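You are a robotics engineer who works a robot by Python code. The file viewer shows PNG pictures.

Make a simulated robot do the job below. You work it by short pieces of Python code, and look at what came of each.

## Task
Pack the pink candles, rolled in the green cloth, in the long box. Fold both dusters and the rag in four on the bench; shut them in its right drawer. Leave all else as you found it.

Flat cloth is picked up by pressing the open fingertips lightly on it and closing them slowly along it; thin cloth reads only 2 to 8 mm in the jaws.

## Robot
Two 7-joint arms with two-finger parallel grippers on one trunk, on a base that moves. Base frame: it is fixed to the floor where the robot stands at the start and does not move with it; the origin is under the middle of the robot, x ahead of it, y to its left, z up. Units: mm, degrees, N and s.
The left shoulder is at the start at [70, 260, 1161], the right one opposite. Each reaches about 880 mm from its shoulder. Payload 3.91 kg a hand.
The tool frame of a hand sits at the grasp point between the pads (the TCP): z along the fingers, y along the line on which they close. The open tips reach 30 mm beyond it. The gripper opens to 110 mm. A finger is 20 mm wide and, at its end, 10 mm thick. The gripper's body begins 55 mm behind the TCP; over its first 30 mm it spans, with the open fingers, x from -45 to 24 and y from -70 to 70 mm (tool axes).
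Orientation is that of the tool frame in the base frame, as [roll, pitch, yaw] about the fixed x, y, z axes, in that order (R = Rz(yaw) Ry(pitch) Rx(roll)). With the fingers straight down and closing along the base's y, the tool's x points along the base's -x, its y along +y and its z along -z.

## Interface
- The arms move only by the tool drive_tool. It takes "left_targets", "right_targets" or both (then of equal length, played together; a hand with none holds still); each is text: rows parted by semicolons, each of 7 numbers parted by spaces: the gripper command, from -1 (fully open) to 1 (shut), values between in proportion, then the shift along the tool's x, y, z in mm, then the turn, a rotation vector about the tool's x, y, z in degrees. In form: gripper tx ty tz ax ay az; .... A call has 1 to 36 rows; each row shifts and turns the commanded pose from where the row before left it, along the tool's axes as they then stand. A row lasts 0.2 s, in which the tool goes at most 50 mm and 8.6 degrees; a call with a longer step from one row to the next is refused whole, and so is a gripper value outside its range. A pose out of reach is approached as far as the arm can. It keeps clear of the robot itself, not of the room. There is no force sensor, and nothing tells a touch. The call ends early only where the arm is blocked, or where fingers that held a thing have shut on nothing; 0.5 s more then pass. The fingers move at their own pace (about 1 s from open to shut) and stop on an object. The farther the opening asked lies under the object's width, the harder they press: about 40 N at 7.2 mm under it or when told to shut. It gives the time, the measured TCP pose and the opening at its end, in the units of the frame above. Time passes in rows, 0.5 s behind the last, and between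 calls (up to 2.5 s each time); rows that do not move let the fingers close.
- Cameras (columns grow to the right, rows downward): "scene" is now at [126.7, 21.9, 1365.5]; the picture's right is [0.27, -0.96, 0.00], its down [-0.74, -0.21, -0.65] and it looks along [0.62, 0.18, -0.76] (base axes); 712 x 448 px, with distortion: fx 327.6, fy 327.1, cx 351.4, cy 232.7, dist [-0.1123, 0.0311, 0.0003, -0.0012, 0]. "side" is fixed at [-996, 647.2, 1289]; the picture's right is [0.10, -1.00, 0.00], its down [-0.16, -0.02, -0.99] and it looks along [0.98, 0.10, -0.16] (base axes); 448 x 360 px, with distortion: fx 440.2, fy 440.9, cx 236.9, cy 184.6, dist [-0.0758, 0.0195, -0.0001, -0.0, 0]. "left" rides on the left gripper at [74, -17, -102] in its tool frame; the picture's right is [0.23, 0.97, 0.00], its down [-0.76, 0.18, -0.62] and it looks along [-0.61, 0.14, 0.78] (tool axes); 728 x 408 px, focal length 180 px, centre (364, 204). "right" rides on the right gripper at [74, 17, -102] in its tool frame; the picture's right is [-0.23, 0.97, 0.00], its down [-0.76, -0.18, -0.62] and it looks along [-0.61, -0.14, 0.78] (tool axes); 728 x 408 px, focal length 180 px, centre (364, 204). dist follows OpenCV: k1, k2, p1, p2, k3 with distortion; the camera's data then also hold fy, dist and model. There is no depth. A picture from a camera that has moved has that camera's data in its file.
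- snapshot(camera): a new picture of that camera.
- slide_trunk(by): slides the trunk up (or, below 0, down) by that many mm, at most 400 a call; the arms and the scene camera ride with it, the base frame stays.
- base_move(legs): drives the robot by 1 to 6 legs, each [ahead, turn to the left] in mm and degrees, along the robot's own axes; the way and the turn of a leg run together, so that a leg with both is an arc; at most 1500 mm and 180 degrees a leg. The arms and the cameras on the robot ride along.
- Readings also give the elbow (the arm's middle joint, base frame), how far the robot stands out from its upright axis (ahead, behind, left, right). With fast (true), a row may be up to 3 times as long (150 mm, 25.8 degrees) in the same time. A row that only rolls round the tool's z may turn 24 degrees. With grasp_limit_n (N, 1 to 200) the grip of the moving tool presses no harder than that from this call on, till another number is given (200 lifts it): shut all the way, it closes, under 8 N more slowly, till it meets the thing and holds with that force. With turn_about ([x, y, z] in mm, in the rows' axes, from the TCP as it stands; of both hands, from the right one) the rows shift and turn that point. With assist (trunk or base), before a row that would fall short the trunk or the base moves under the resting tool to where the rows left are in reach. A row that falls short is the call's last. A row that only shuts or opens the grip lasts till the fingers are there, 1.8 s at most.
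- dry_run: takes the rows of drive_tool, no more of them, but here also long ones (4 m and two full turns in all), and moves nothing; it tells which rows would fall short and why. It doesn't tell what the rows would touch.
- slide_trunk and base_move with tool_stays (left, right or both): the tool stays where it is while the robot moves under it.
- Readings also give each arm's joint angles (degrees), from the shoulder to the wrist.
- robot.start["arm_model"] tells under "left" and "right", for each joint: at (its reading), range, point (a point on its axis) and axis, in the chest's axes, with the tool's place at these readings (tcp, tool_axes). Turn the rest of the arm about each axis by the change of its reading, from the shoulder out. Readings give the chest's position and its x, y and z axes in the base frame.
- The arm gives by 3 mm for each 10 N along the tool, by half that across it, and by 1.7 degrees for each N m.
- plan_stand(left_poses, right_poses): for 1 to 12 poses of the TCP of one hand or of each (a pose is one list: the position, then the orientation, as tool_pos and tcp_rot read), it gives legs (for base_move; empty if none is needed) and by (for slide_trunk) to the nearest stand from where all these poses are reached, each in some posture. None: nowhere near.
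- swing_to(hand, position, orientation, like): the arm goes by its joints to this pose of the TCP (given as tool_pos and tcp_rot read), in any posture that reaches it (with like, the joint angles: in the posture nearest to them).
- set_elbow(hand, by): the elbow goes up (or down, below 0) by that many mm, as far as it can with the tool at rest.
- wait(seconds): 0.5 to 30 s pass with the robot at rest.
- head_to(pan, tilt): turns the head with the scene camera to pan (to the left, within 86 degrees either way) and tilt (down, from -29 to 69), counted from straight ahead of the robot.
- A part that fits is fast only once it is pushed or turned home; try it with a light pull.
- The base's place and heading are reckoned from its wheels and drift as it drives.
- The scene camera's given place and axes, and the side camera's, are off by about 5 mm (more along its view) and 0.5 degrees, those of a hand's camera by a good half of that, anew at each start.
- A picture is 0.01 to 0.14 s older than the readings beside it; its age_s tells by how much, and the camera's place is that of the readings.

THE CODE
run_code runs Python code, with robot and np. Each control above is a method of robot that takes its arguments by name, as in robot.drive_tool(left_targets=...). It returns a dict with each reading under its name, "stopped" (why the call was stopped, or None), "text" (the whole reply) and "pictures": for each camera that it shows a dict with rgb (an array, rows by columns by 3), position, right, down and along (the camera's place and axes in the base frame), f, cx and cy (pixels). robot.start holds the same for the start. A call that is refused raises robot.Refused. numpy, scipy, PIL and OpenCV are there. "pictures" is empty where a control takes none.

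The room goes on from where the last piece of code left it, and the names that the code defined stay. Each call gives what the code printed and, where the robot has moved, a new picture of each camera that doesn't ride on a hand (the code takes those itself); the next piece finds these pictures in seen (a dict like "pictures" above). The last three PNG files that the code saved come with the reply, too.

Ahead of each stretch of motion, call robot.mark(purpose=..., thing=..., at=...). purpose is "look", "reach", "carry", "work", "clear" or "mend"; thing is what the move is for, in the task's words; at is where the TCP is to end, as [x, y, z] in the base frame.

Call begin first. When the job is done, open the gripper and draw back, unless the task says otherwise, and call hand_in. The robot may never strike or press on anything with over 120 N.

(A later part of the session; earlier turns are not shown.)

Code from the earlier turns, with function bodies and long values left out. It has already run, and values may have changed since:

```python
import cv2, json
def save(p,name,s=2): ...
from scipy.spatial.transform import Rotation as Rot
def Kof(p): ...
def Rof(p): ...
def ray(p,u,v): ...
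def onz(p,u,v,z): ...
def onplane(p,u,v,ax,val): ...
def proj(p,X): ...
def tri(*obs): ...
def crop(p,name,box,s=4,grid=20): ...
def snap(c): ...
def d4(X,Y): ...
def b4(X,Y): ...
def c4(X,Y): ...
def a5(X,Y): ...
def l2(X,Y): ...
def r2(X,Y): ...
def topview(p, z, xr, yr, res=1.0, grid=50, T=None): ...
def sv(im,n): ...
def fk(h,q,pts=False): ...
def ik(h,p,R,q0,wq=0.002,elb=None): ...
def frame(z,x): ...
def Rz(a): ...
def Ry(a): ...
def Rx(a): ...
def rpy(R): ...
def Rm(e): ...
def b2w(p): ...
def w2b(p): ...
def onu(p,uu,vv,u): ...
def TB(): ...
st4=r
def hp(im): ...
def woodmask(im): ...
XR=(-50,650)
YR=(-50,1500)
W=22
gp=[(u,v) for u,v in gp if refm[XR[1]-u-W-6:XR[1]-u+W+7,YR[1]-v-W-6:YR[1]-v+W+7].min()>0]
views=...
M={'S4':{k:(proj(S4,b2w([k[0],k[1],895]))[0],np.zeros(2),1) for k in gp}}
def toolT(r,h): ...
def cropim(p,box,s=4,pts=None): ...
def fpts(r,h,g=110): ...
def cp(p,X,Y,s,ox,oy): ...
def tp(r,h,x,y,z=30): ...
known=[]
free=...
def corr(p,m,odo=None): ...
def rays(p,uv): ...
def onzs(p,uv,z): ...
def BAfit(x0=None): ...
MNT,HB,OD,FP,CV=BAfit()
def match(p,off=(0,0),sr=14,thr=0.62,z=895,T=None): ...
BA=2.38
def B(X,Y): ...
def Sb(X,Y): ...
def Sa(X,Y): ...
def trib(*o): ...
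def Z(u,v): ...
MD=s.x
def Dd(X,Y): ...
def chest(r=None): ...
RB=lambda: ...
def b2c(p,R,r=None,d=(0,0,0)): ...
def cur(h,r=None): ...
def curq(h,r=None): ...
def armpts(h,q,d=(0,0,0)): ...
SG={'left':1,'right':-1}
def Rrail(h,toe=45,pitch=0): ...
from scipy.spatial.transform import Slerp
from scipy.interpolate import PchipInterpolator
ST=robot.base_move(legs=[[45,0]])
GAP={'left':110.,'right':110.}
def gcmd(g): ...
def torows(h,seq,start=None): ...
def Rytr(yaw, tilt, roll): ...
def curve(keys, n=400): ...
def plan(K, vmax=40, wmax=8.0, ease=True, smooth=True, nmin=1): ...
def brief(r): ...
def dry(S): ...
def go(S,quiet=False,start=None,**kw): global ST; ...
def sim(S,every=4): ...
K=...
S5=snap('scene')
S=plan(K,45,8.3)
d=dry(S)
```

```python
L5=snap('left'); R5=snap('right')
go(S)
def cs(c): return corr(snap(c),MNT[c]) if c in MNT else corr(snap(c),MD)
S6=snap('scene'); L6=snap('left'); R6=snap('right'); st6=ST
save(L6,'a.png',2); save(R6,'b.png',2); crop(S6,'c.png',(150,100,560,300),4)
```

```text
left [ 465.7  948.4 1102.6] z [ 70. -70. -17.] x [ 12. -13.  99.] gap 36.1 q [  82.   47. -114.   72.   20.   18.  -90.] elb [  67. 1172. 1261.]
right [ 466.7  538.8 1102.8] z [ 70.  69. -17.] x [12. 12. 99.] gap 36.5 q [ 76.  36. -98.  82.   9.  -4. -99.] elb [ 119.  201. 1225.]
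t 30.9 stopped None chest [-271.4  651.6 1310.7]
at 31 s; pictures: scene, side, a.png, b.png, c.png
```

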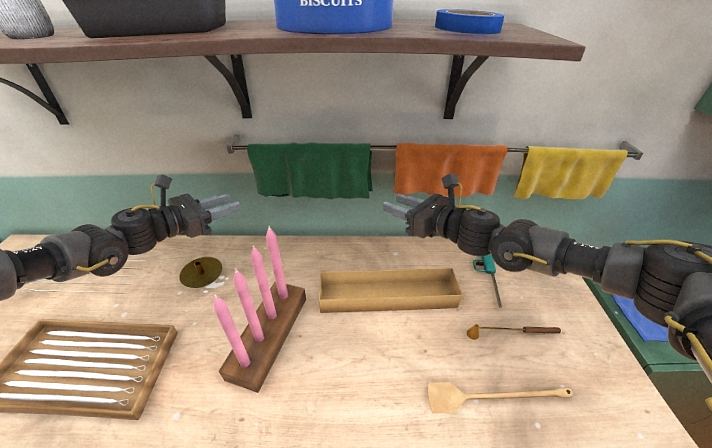

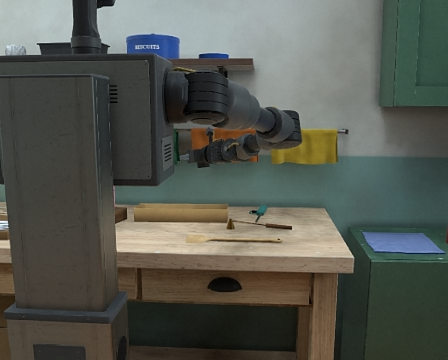

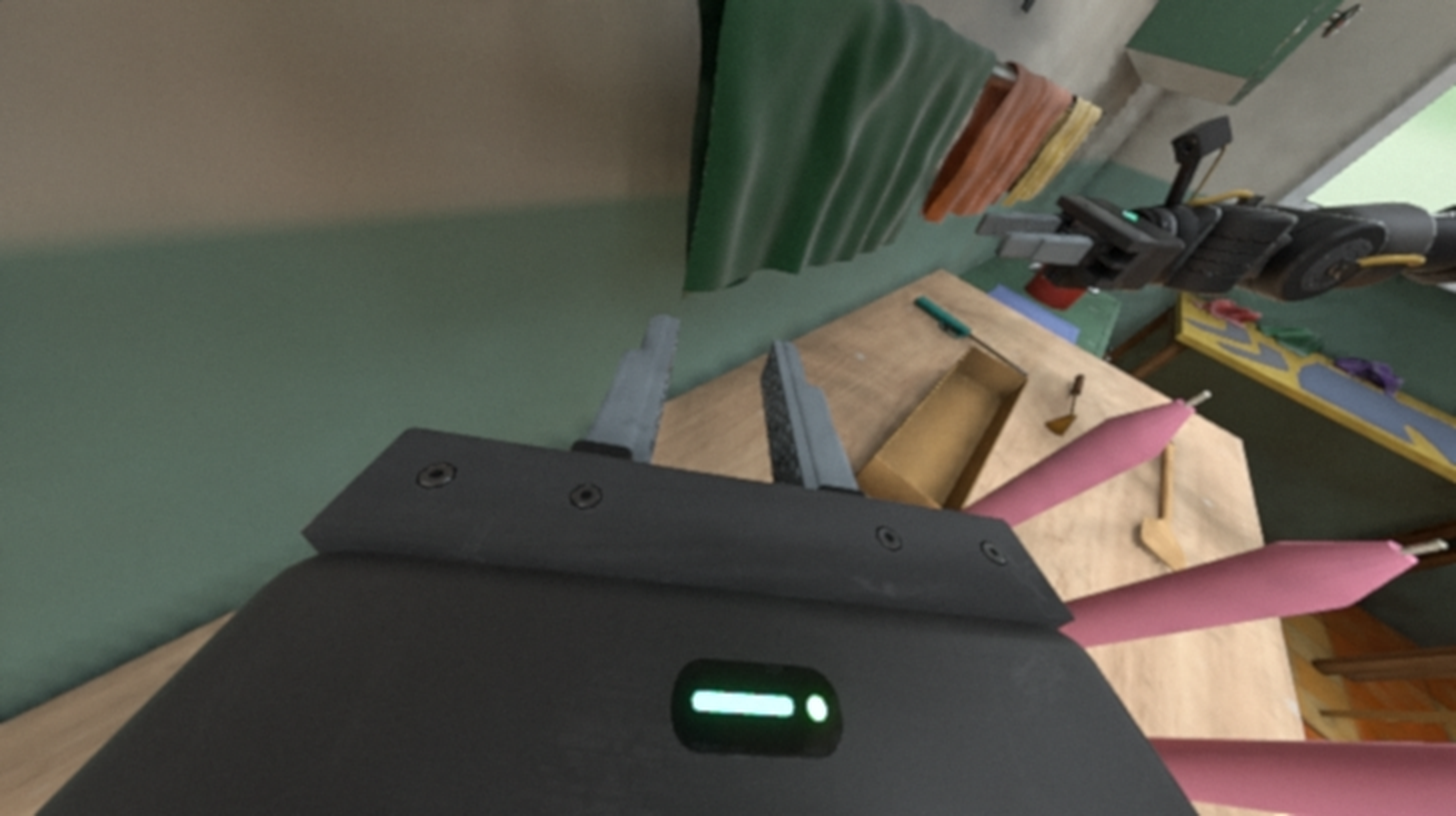

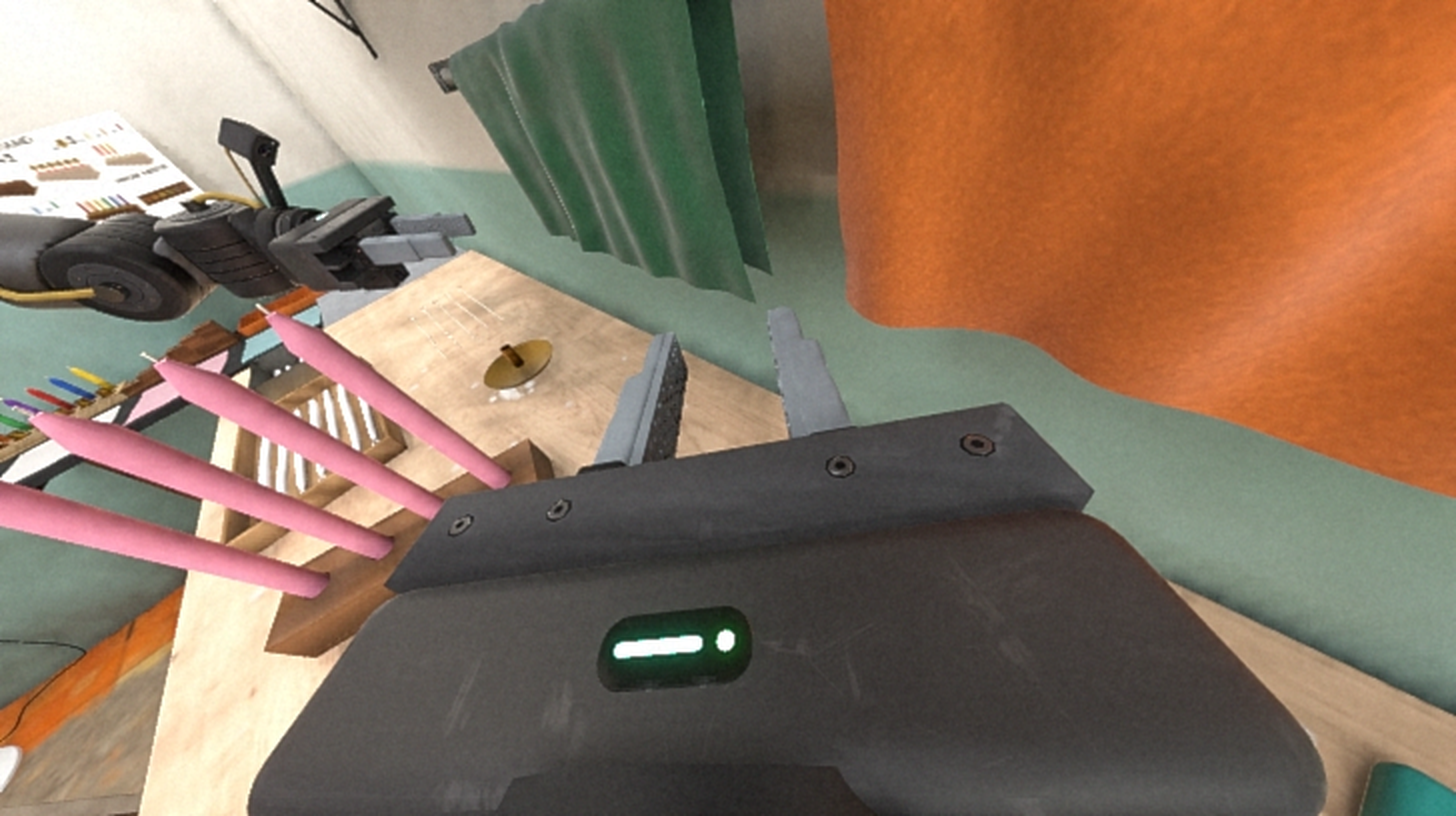

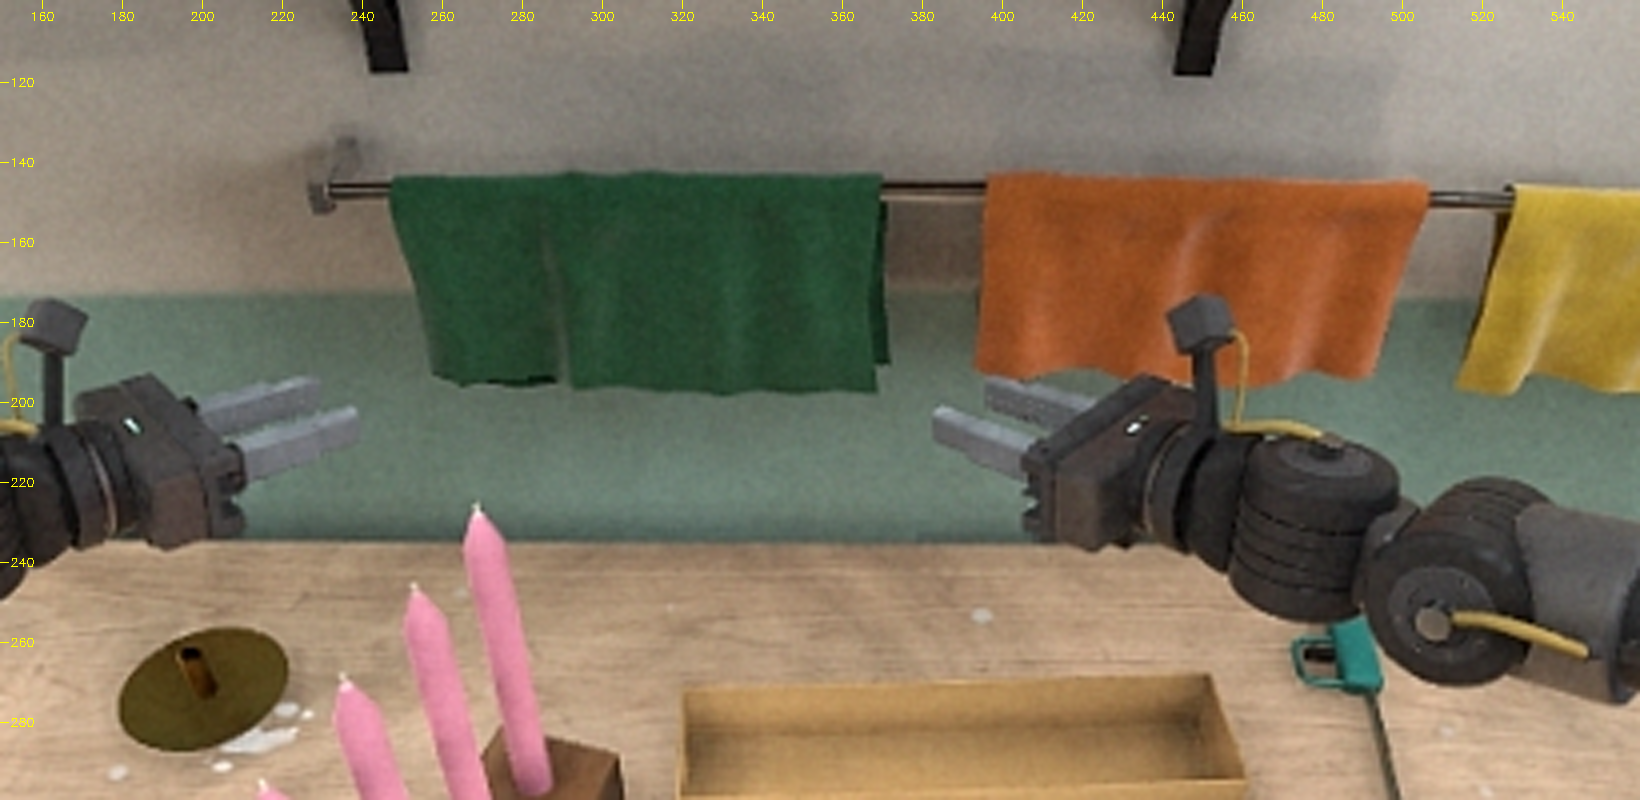

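```python
def bright(p,g=0.6):
    q=dict(p); q['rgb']=(255*(p['rgb']/255.)**g).astype(np.uint8); return q
crop(bright(L6),'a.png',(310,0,520,170),7); crop(bright(R6),'b.png',(210,0,440,170),7); crop(bright(L6),'c.png',(570,120,728,250),8)
```

```text
at 31 s; pictures: a.png, b.png, c.png
```

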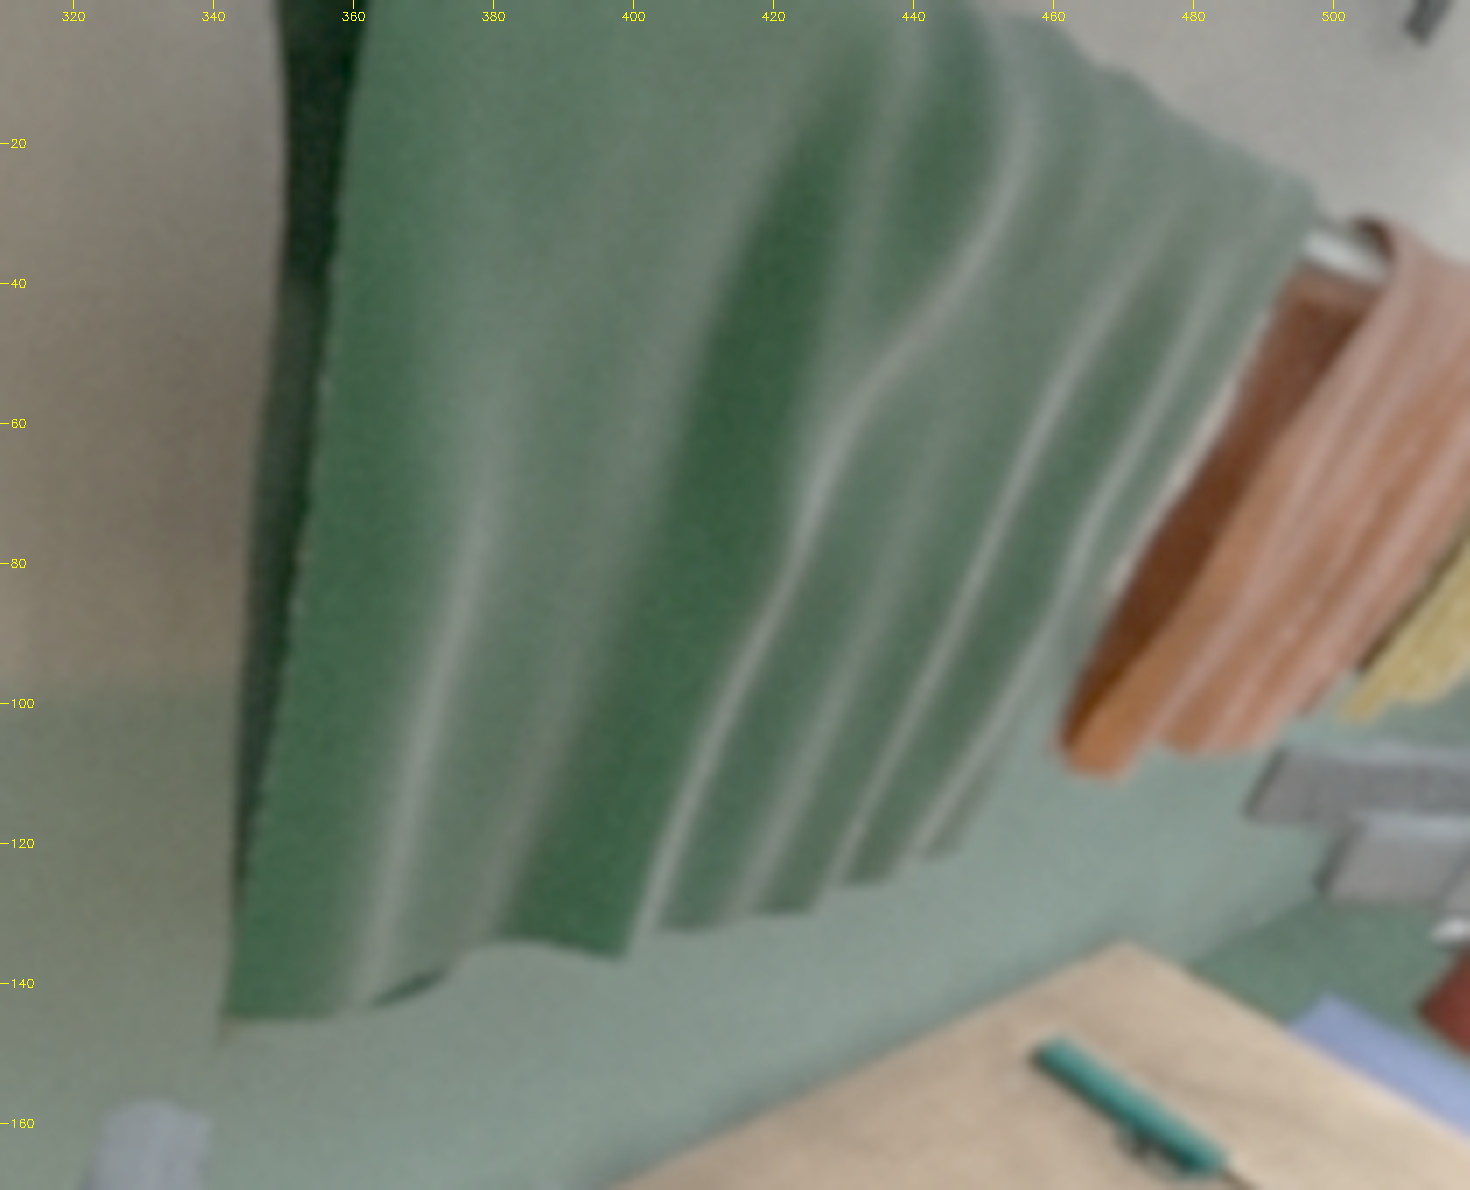

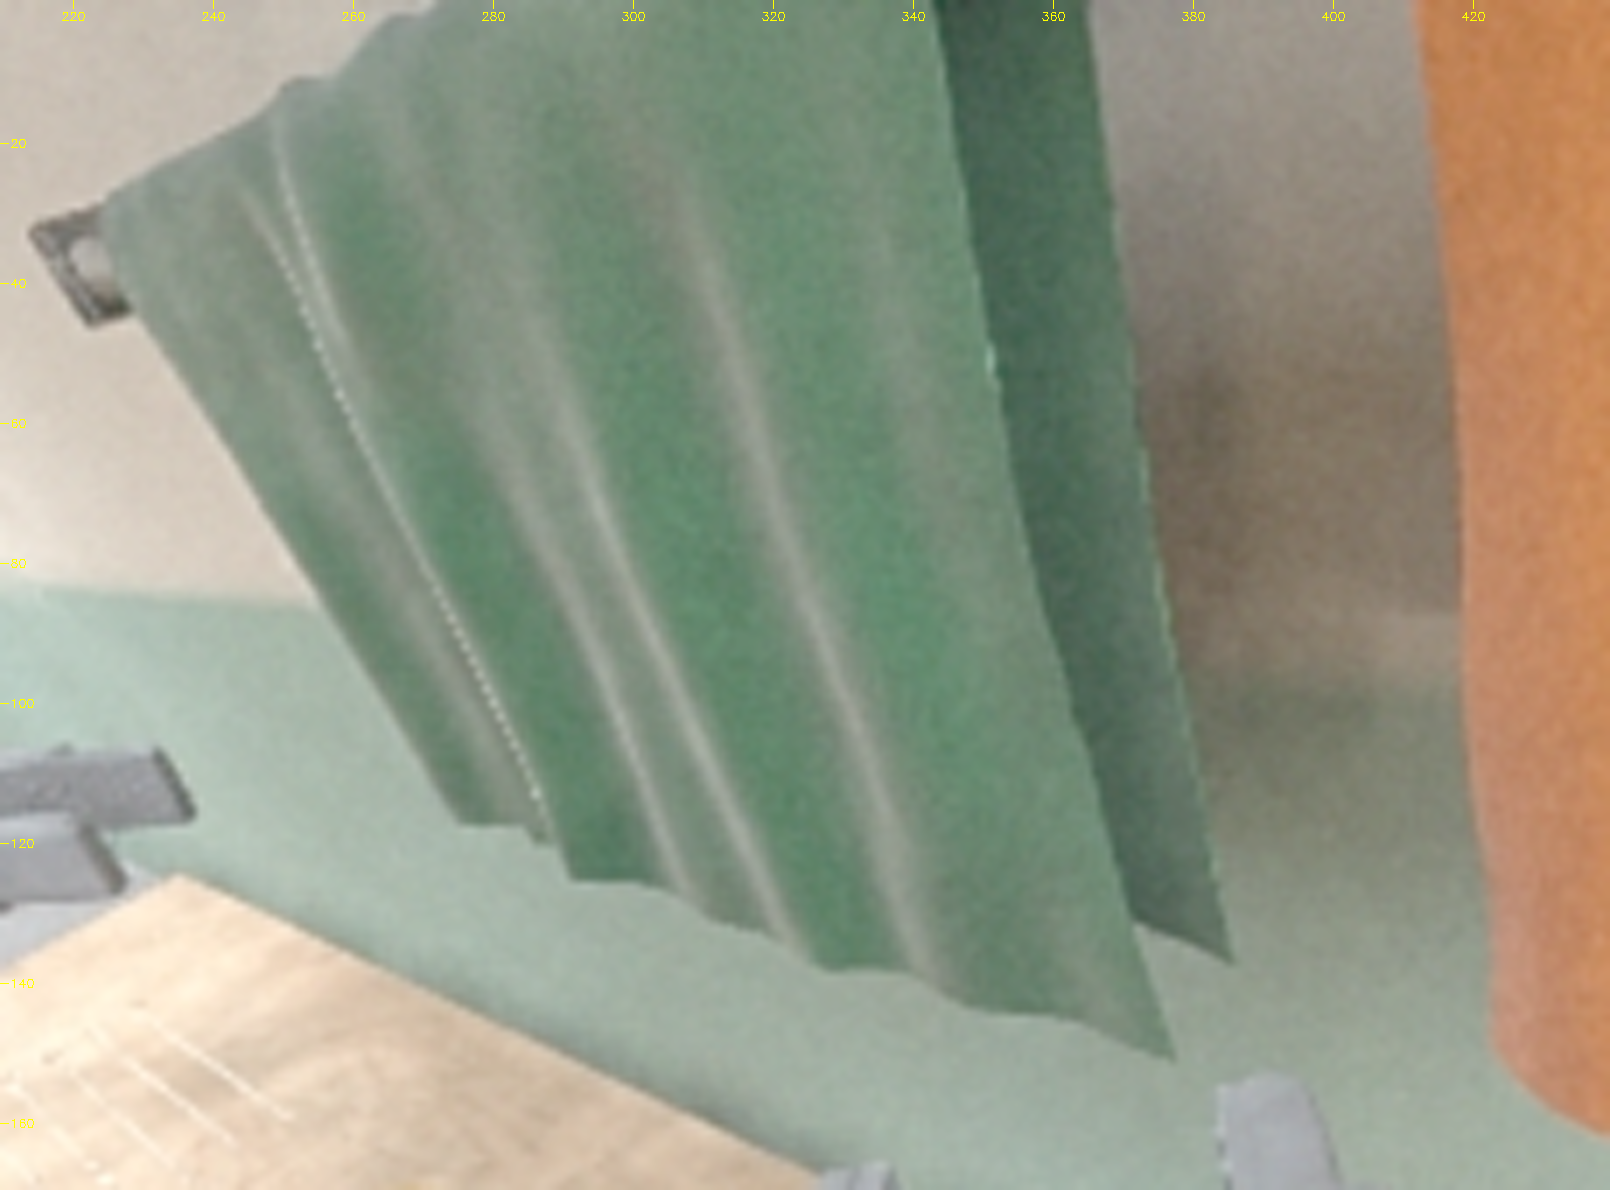

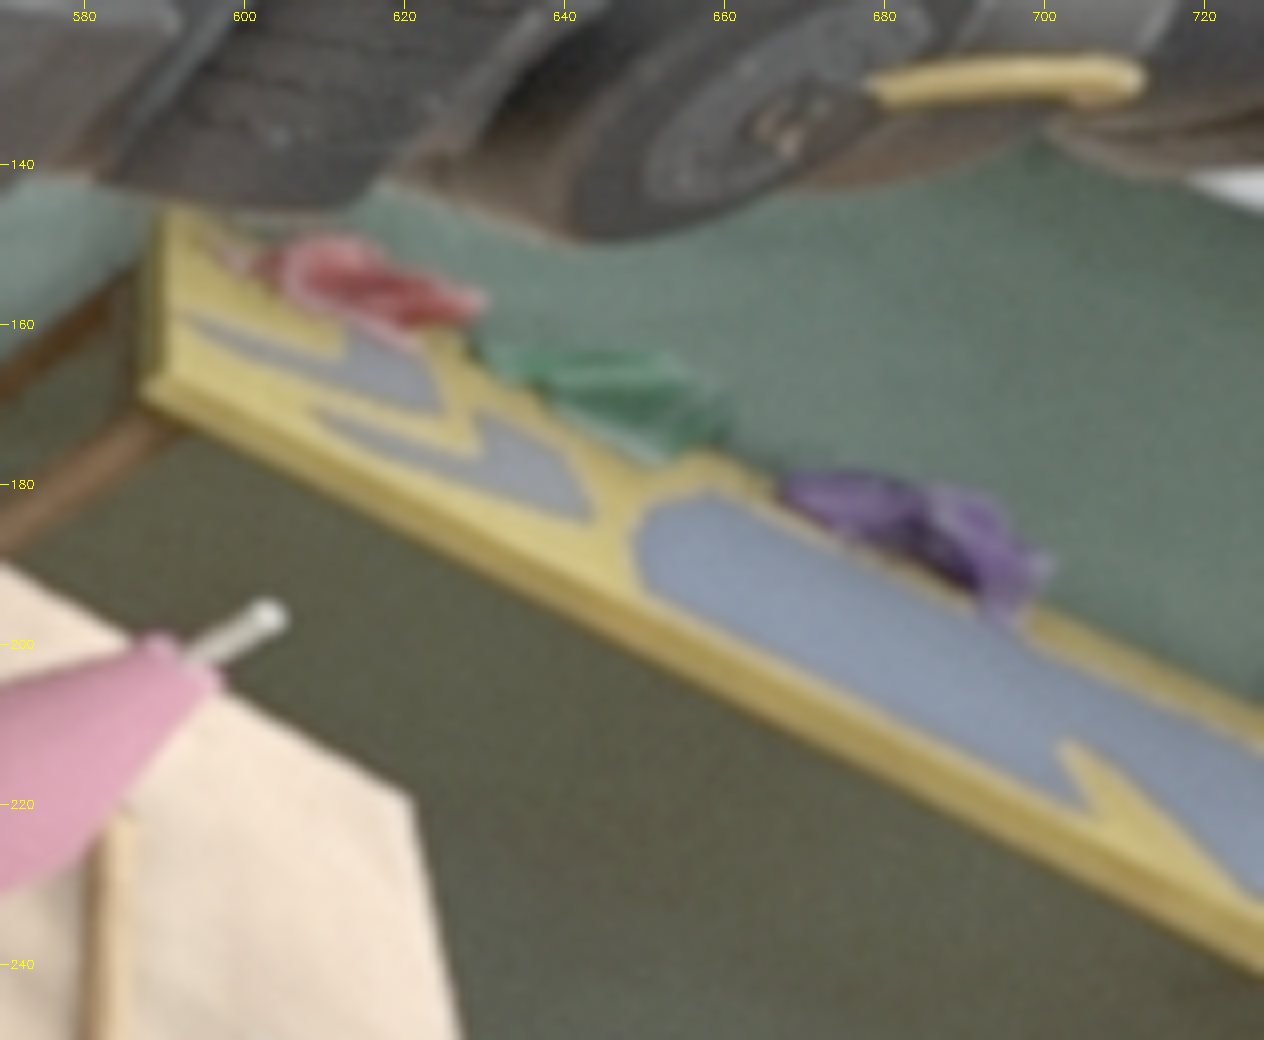

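```python
for k,p,c in (('S5',S5,'scene'),('S6',S6,'scene'),('L5',L5,'left'),('R5',R5,'right'),('L6',L6,'left'),('R6',R6,'right')):
    views[k]=(p,c,5)
def match2(p,c,sr=10,thr=0.62,odo=None):
    # compare in the corrected reference
    q=corr(p,MNT[c],odo); T=TB(); im=topview(q,HB,XR,YR,1.0,0,T); ih=hp(im); m=woodmask(im); out={}; ds=[]
    for g in gp:
        P=w2b(onz(CV['S4'],*M['S4'][g][0],HB)); r0=int(round(XR[1]-P[0])); c0=int(round(YR[1]-P[1])); fr=np.array([XR[1]-r0-P[0],YR[1]-c0-P[1]])
        if r0-W-sr<0 or c0-W-sr<0: continue
        t=REFH[r0-W:r0+W+1,c0-W:c0+W+1]; s=ih[r0-W-sr:r0+W+sr+1,c0-W-sr:c0+W+sr+1]
        if s.shape!=(2*(W+sr)+1,)*2: continue
        cc=cv2.matchTemplate(s,t,cv2.TM_CCOEFF_NORMED); i,j=np.unravel_index(cc.argmax(),cc.shape)
        if cc[i,j]<thr or min(i,j)==0 or max(i,j)==2*sr: continue
        rr=r0-sr+i; c_=c0-sr+j
        if m[rr-W-4:rr+W+5,c_-W-4:c_+W+5].min()==0: continue
        di=0.5*(cc[i-1,j]-cc[i+1,j])/(cc[i-1,j]-2*cc[i,j]+cc[i+1,j]); dj=0.5*(cc[i,j-1]-cc[i,j+1])/(cc[i,j-1]-2*cc[i,j]+cc[i,j+1])
        Q=np.array([XR[1]-rr-di-fr[0],YR[1]-c_-dj-fr[1],HB]); out[g]=(proj(q,b2w(Q))[0],Q[:2]-P[:2],cc[i,j])
    d=np.array([x[1] for x in out.values()]); print(c,len(d),np.median(d,0) if len(d) else '',d.std(0) if len(d) else '')
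    return out
REFH=hp(topview(CV['S4'],HB,XR,YR,1.0,0,TB()))
for k in ('S5','S6','L5','R5','L6','R6'): M[k]=match2(*views[k][:2])
def La(X,Y): return cp(0,X,Y,7,310,0)
def Rb(X,Y): return cp(0,X,Y,7,210,0)
def Sc(X,Y): return cp(0,X,Y,4,150,100)
free['gFL']=[('L6',La(222,1018)),('R6',Rb(460,823)),('S6',Sc(433,372))]
free['gFR']=[('L6',La(957,852)),('R6',Rb(1176,1060)),('S6',Sc(878,392))]
free['gBR']=[('R6',Rb(1235,965)),('S6',Sc(890,363))]
free['w4']=[('S4',cp(0,1351,157,7,80,190)),('L6',cp(0,1209,394,2,0,0)),('R6',cp(0,257,305,2,0,0)),('S6',Sc(477,503))]
free['w3']+=[('L6',cp(0,1445,545,2,0,0)),('R6',cp(0,142,354,2,0,0)),('S6',Sc(414,583))]
free['bBR']=[('S4',cp(0,1097,455,2,0,0)),('L6',La(1128,940))]
for x,y,X,Y in [(10,-18,160,750),(-10,-18,195,818)]: known.append(('R6',Rb(X,Y),tp(st6,'left',x,y),1.0))
for x,y,X,Y in [(10,18,1277,752),(-10,18,1247,815)]: known.append(('L6',La(X,Y),tp(st6,'right',x,y),1.0))
# these two are seen from stand 5, so they are kept out of the stand's correction
known=[k for k in known if k[0] not in('R6','L6')]
MNT,HB,OD,FP,CV=BAfit()
for n in FP: print(n,w2b(FP[n]))
```

```text
scene 241 [-0.8  1.3] [0.8 1. ]
scene 215 [0.5 1.3] [0.3 0.5]
left 14 [-2.1  0.5] [0.2 0.7]
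right 205 [-1.9  0.3] [0.6 1.2]
left 11 [-2.1 -6.4] [2.7 3.6]
right 9 [-0.7  6.9] [1.8 1.1]
rms 0.4482255680349261 h 877.5 +- 0.7
{'scene': array([ 3.9 ,  1.42, -8.71,  0.38, -0.59, -0.37]), 'left': array([ 1.93,  0.29,  7.18,  0.13, -0.3 ,  0.18]), 'right': array([ 1.68,  3.79,  2.02,  0.2 ,  0.14, -0.31])} {4: None, 0: array([-3.8, -8. , -0. ]), 3: array([-4.54, -7.47,  0.17]), 5: array([ 1.42, -0.66,  0.01])} {'w1': array([ 342.48, 1300.49, 1133.08]), 'w2': array([ 400.5 , 1285.7 , 1133.13]), 'w3': array([ 459.09, 1269.78, 1132.52]), 'gFL': array([ 719.55, 1340.58, 1071.03]), 'gFR': array([ 729.76, 1057.79, 1059.85]), 'gBR': array([ 739.84, 1049.81, 1075.2 ]), 'w4': array([ 517.32, 1254.83, 1132.51]), 'bBR': array([817.74, 454.16, 876.86])}
known res [[0.4, -0.9], [0.4, 0.6], [-0.2, -1.0], [-0.8, 1.0], [-0.1, -0.8], [0.8, 0.3], [-1.2, -0.6], [-1.1, 0.0], [0.5, -0.2], [-1.0, -0.6], [-1.3, -0.7], [-0.2, 0.3], [0.1, -0.6], [-1.1, 0.5], [2.1, -1.6], [-0.1, -0.3]]
w1 [ 178.   863.7 1133.1]
w2 [ 235.4  846.5 1133.1]
w3 [ 293.2  828.2 1132.5]
gFL [ 556.4  888.1 1071. ]
gFR [ 554.9  605.2 1059.9]
gBR [ 564.6  596.8 1075.2]
w4 [ 350.8  810.8 1132.5]
bBR [617.7  -1.6 876.9]
at 31 s; pictures: none, as the robot has not moved
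```

```python
def railpose(h,A,g=30,toe=45,pitch=10):
    R=Rytr(-SG[h]*toe,pitch,0); n=-SG[h]*R[:,1]
    assert n[0]>0
    return (np.array(A,float)-30*R[:,2]-g/2*n,R,g)
S=plan({'left':[railpose('left',[560,898,1086])],'right':[railpose('right',[555,595,1075])]},25); dry(S); go(S)
L7=cs('left'); R7=cs('right'); S7=cs('scene')
a=cropim(bright(L7),(270,60,430,220),6,[FP['gFL']]); b=cropim(bright(R7),(300,60,460,220),6,[FP['gFR'],FP['gBR']])
sv(np.hstack([a,b]),'a.png'); crop(bright(S7),'b.png',(200,130,460,240),6)
```

```text
5 rows: every row is in reach
left [ 528.9  908.5 1091.6] z [ 70. -69. -18.] x [ 13. -12.  98.] gap 29.0 q [  79.   34. -110.   53.   19.   24.  -86.] elb [ 114. 1103. 1235.]
right [ 523.4  585.2 1080.8] z [ 70.  70. -17.] x [12. 12. 99.] gap 29.5 q [ 74.  22. -97.  61.   8.   4. -98.] elb [ 149.  281. 1206.]
t 32.8 stopped None chest [-271.1  651.5 1310.7]
at 33 s; pictures: scene, side, a.png, b.png
```

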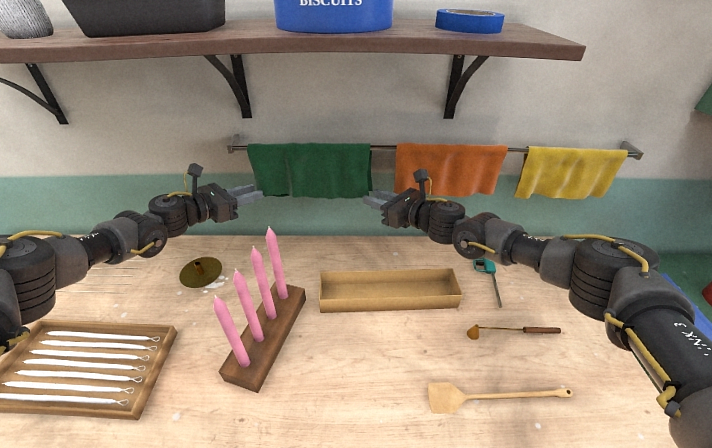

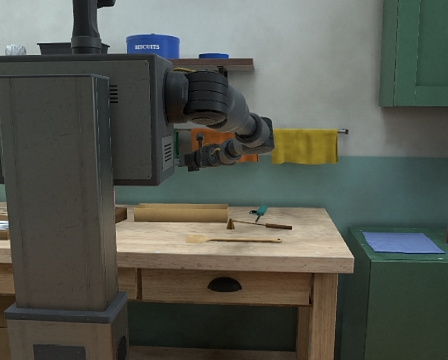

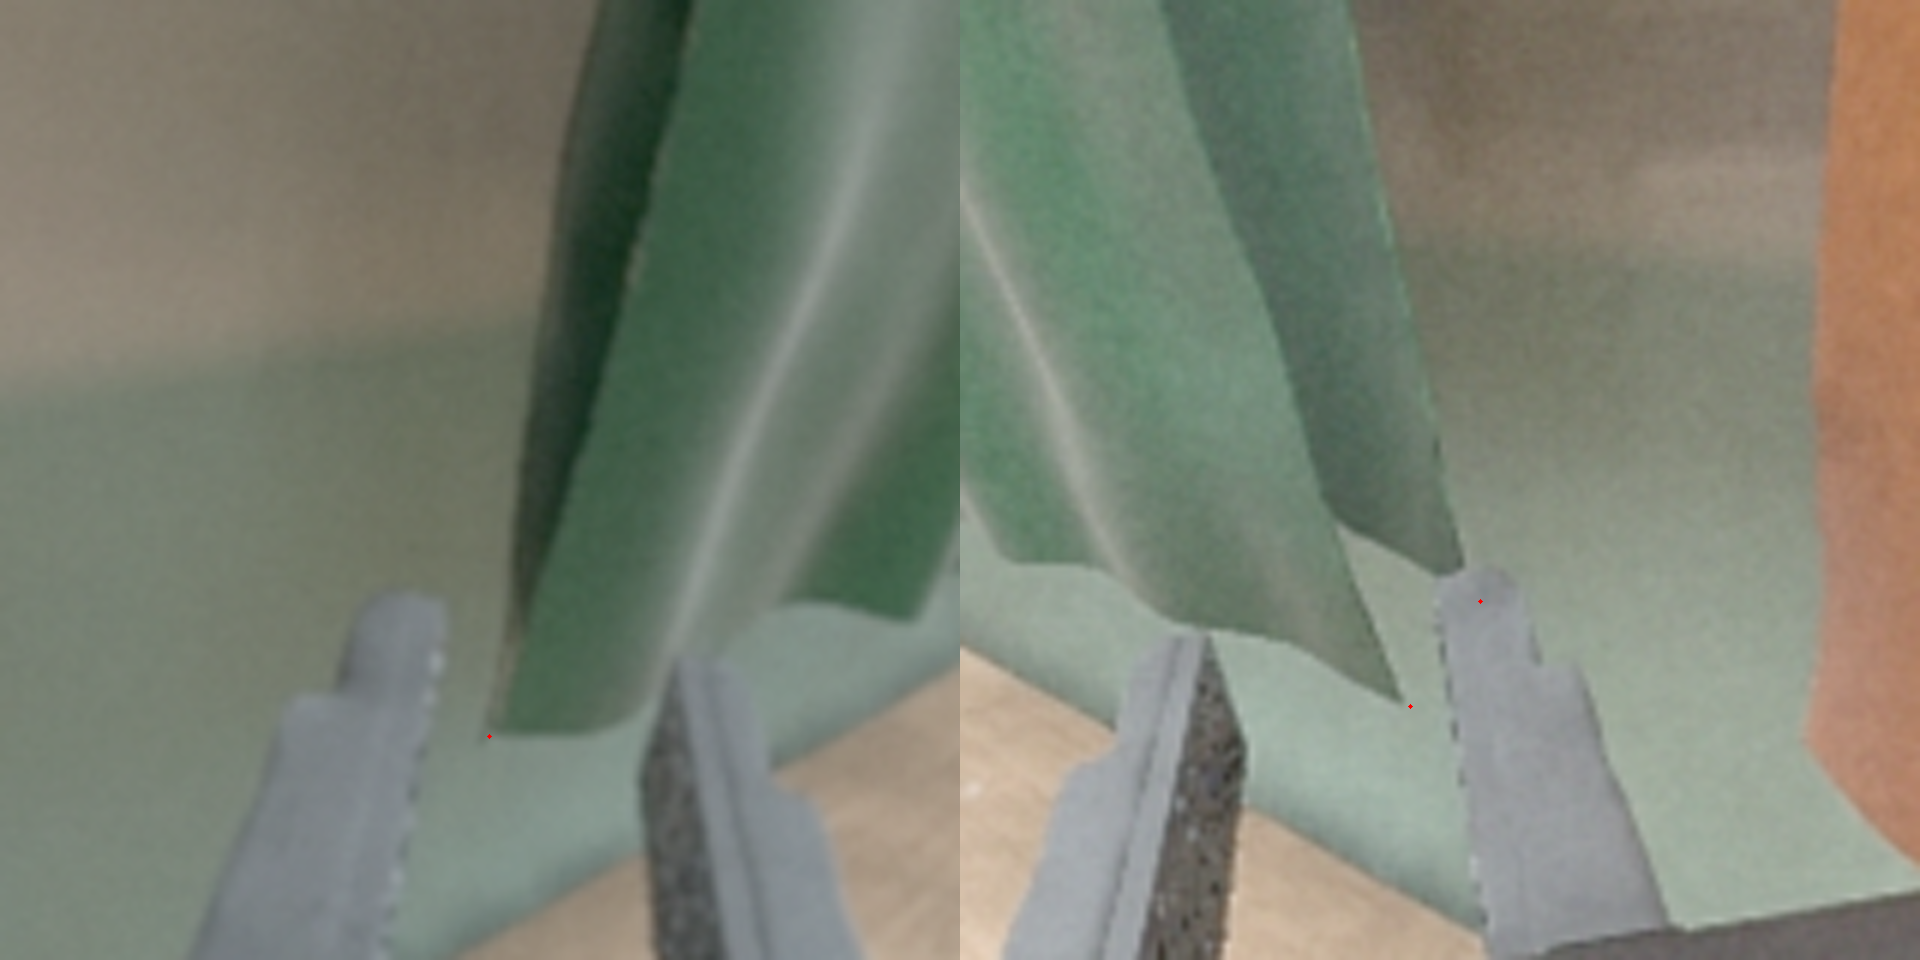

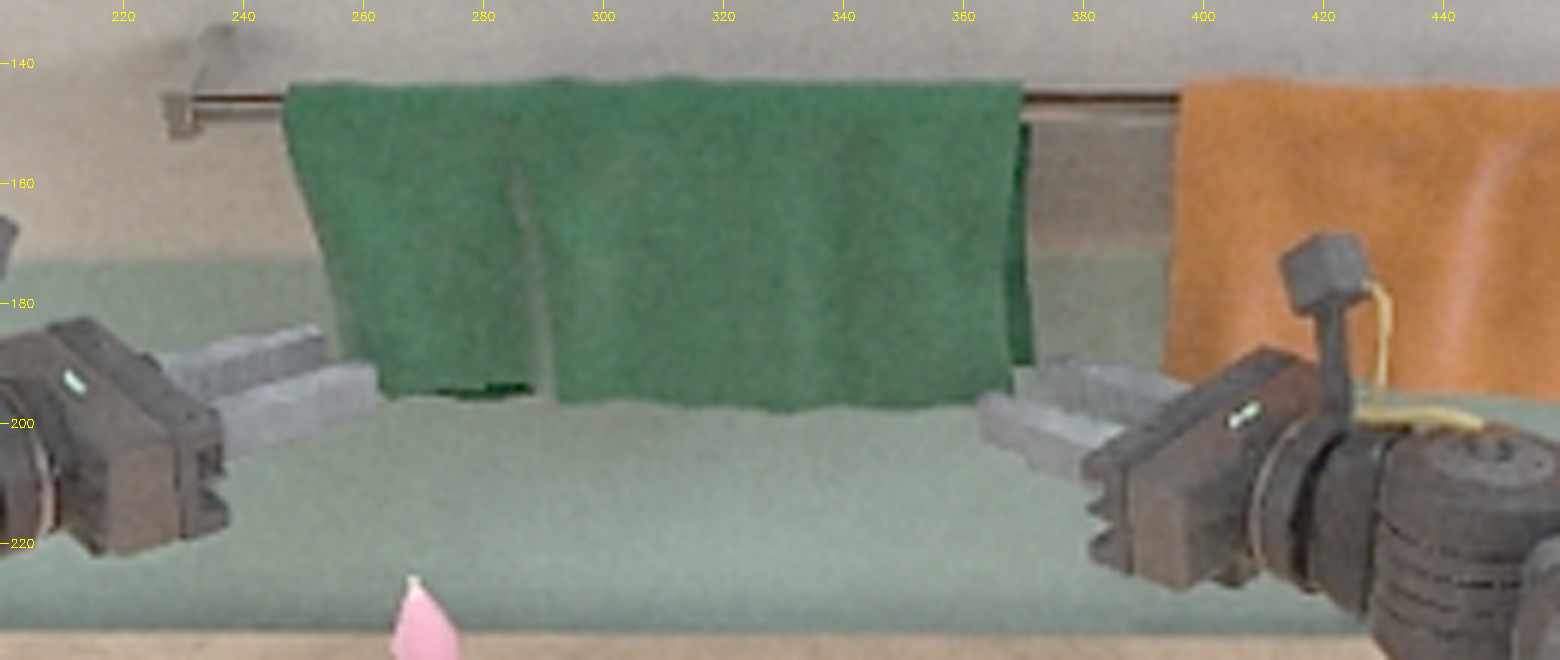

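```python
def rayplane(pa,uva,pb,uv1,uv2):
    o,w=ray(pa,*uva); ob,w1=ray(pb,*uv1); _,w2=ray(pb,*uv2); n=np.cross(w1,w2); return w2b(o+w*((ob-o)@n)/(w@n))
def l7(X,Y): return cp(0,X,Y,6,270,60)
print('back left corner',rayplane(CV['S6'],Sc(458,387),L7,l7(535,350),l7(513,600)))
print('front left',trib((L7,*l7(487,735)),(CV['R6'],*Rb(460,823)),(CV['S6'],*Sc(433,372))))
for X,Y in [(487,735),(560,733),(620,720),(680,680),(740,630),(800,600),(915,618)]: print('bottom edge',w2b(onz(L7,*l7(X,Y),1070)))
def r7(X,Y): return cp(0,X-960,Y,6,300,60)
print('front right',trib((R7,*r7(1405,705)),(CV['S6'],*Sc(878,392)),(CV['R6'],*Rb(1176,1060))))
for X,Y in [(1405,705),(1290,645),(1180,620),(1100,570),(1010,562)]: print('bottom edge R',w2b(onz(R7,*r7(X,Y),1061)))
```

```text
back left corner [ 563.5  876.9 1057.5]
front left (array([ 556.2,  888.7, 1070.4]), [1.0, 4.0, 3.1])
bottom edge [ 557.7  887.4 1070. ]
bottom edge [ 552.6  877.1 1070. ]
bottom edge [ 550.2  866.3 1070. ]
bottom edge [ 552.3  849.9 1070. ]
bottom edge [ 556.7  829.  1070. ]
bottom edge [ 557.5  810.1 1070. ]
bottom edge [ 542.7  791.1 1070. ]
front right (array([ 553.7,  604.5, 1061. ]), [0.5, 0.4, 0.4])
bottom edge R [ 553.8  605.2 1061. ]
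bottom edge R [ 556.   632.5 1061. ]
bottom edge R [ 551.8  656.6 1061. ]
bottom edge R [ 555.2  685.  1061. ]
bottom edge R [ 548.3  707.2 1061. ]
at 33 s; pictures: none, as the robot has not moved
```

```python
AL=[[561,892,1086],[560.5,886,1086],[558,878,1086],[558,870,1086],[560,864,1086]]
AR=[[558,600,1075],[560,606,1075],[560,614,1075],[561,622,1075],[562,629,1075]]
S={'left':[railpose('left',a) for a in AL],'right':[railpose('right',a) for a in AR]}
go(S,quiet=True)
L8=cs('left'); R8=cs('right')
a=cropim(bright(L8),(270,80,430,240),6); b=cropim(bright(R8),(300,80,460,240),6); sv(np.hstack([a,b]),'a.png')
```

```text
at 35 s; pictures: scene, side, a.png
```

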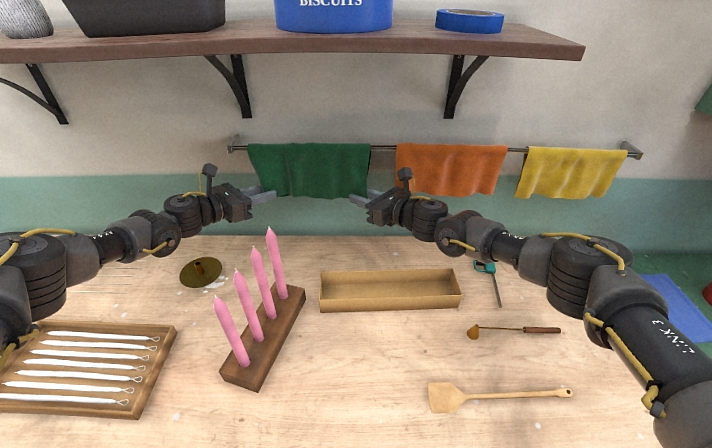

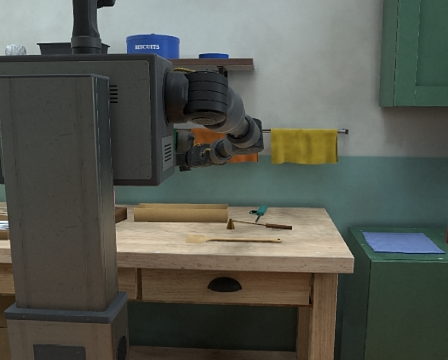

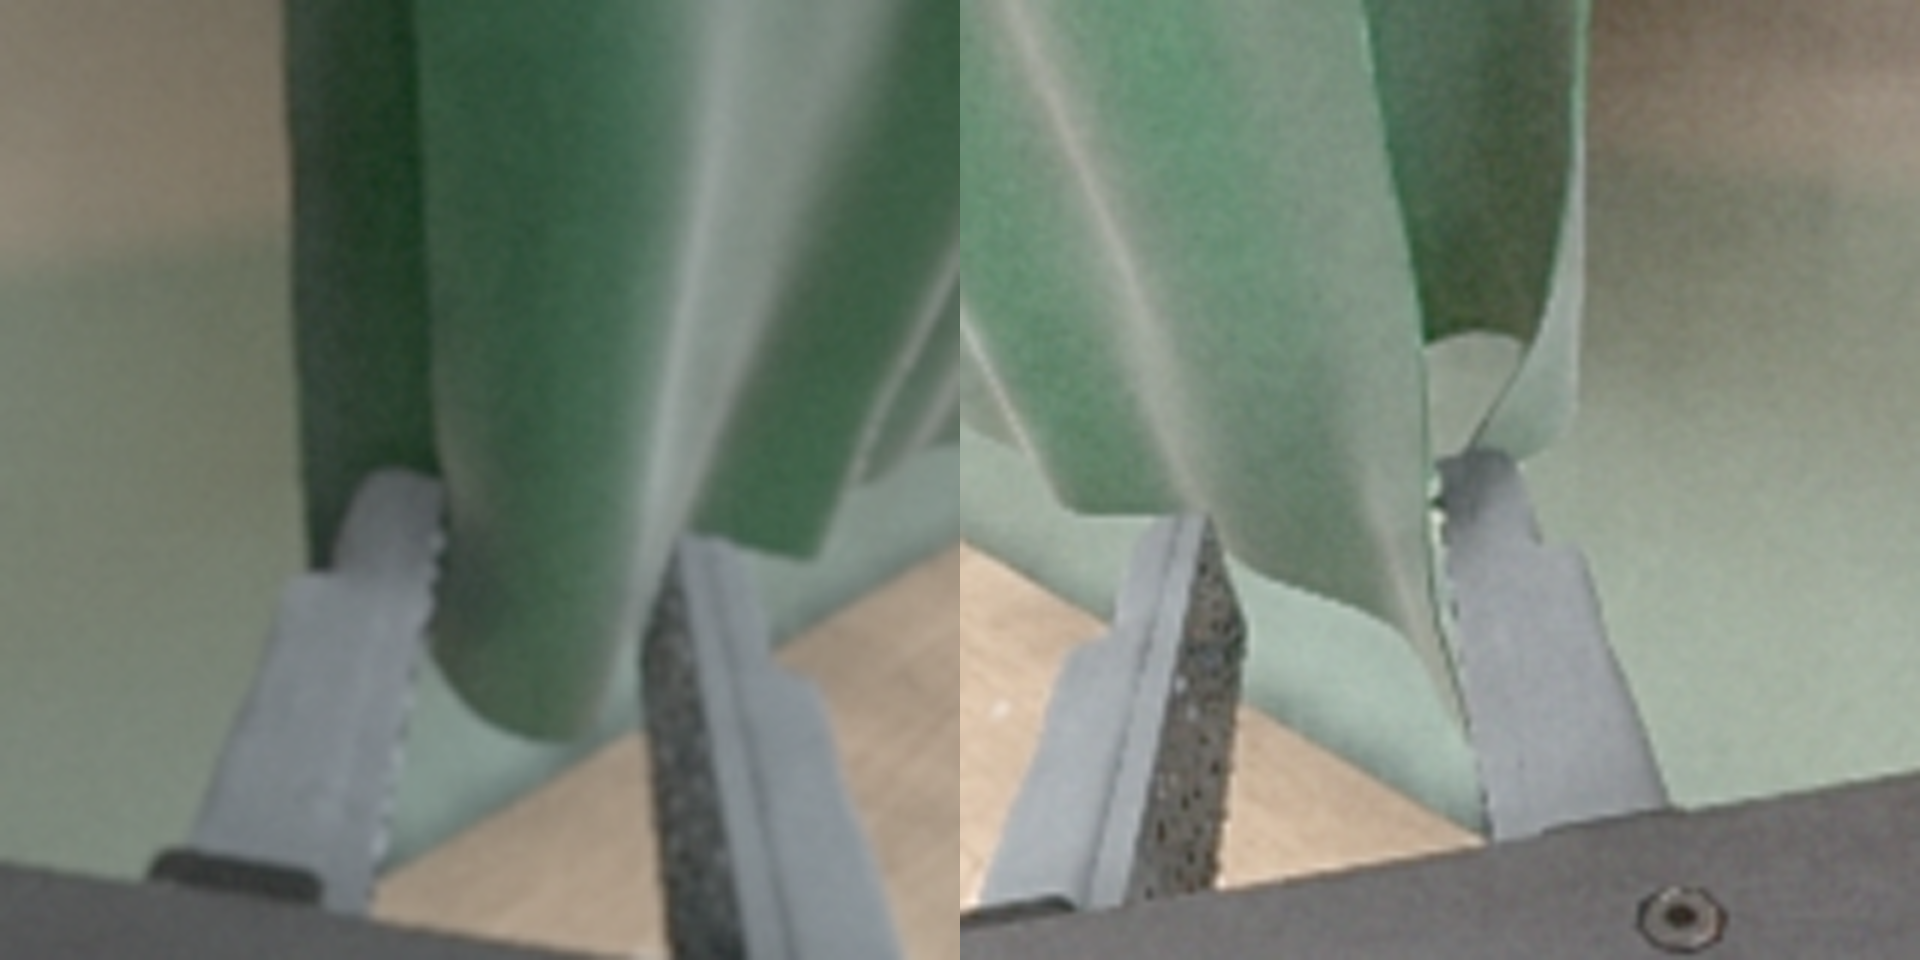

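```python
def grip(gl=None,gr=None,n=1,**kw):
    global ST
    a={}
    for h,g in (('left',gl),('right',gr)):
        if g is not None:
            a[h+'_targets']='; '.join('%.4f 0 0 0 0 0 0'%gcmd(GAP[h]+(g-GAP[h])*(i+1)/n) for i in range(n)); GAP[h]=g
    ST=robot.drive_tool(**a,**kw); brief(ST)
grip(0,0)
L9=cs('left'); R9=cs('right')
a=cropim(bright(L9),(270,80,430,240),6); b=cropim(bright(R9),(300,80,460,240),6); sv(np.hstack([a,b]),'a.png')
```

```text
left [ 529.1  875.1 1091.4] z [ 69. -70. -17.] x [ 13. -12.  99.] gap 2.4 q [  79.   32. -109.   54.   18.   21.  -87.] elb [ 121. 1091. 1234.]
right [ 530.8  619.  1080. ] z [ 69.  70. -18.] x [13. 12. 98.] gap 1.8 q [ 74.  18. -96.  57.   7.   4. -98.] elb [ 157.  313. 1203.]
t 40.4 stopped None chest [-271.4  651.5 1310.7]
at 40 s; pictures: scene, side, a.png
```

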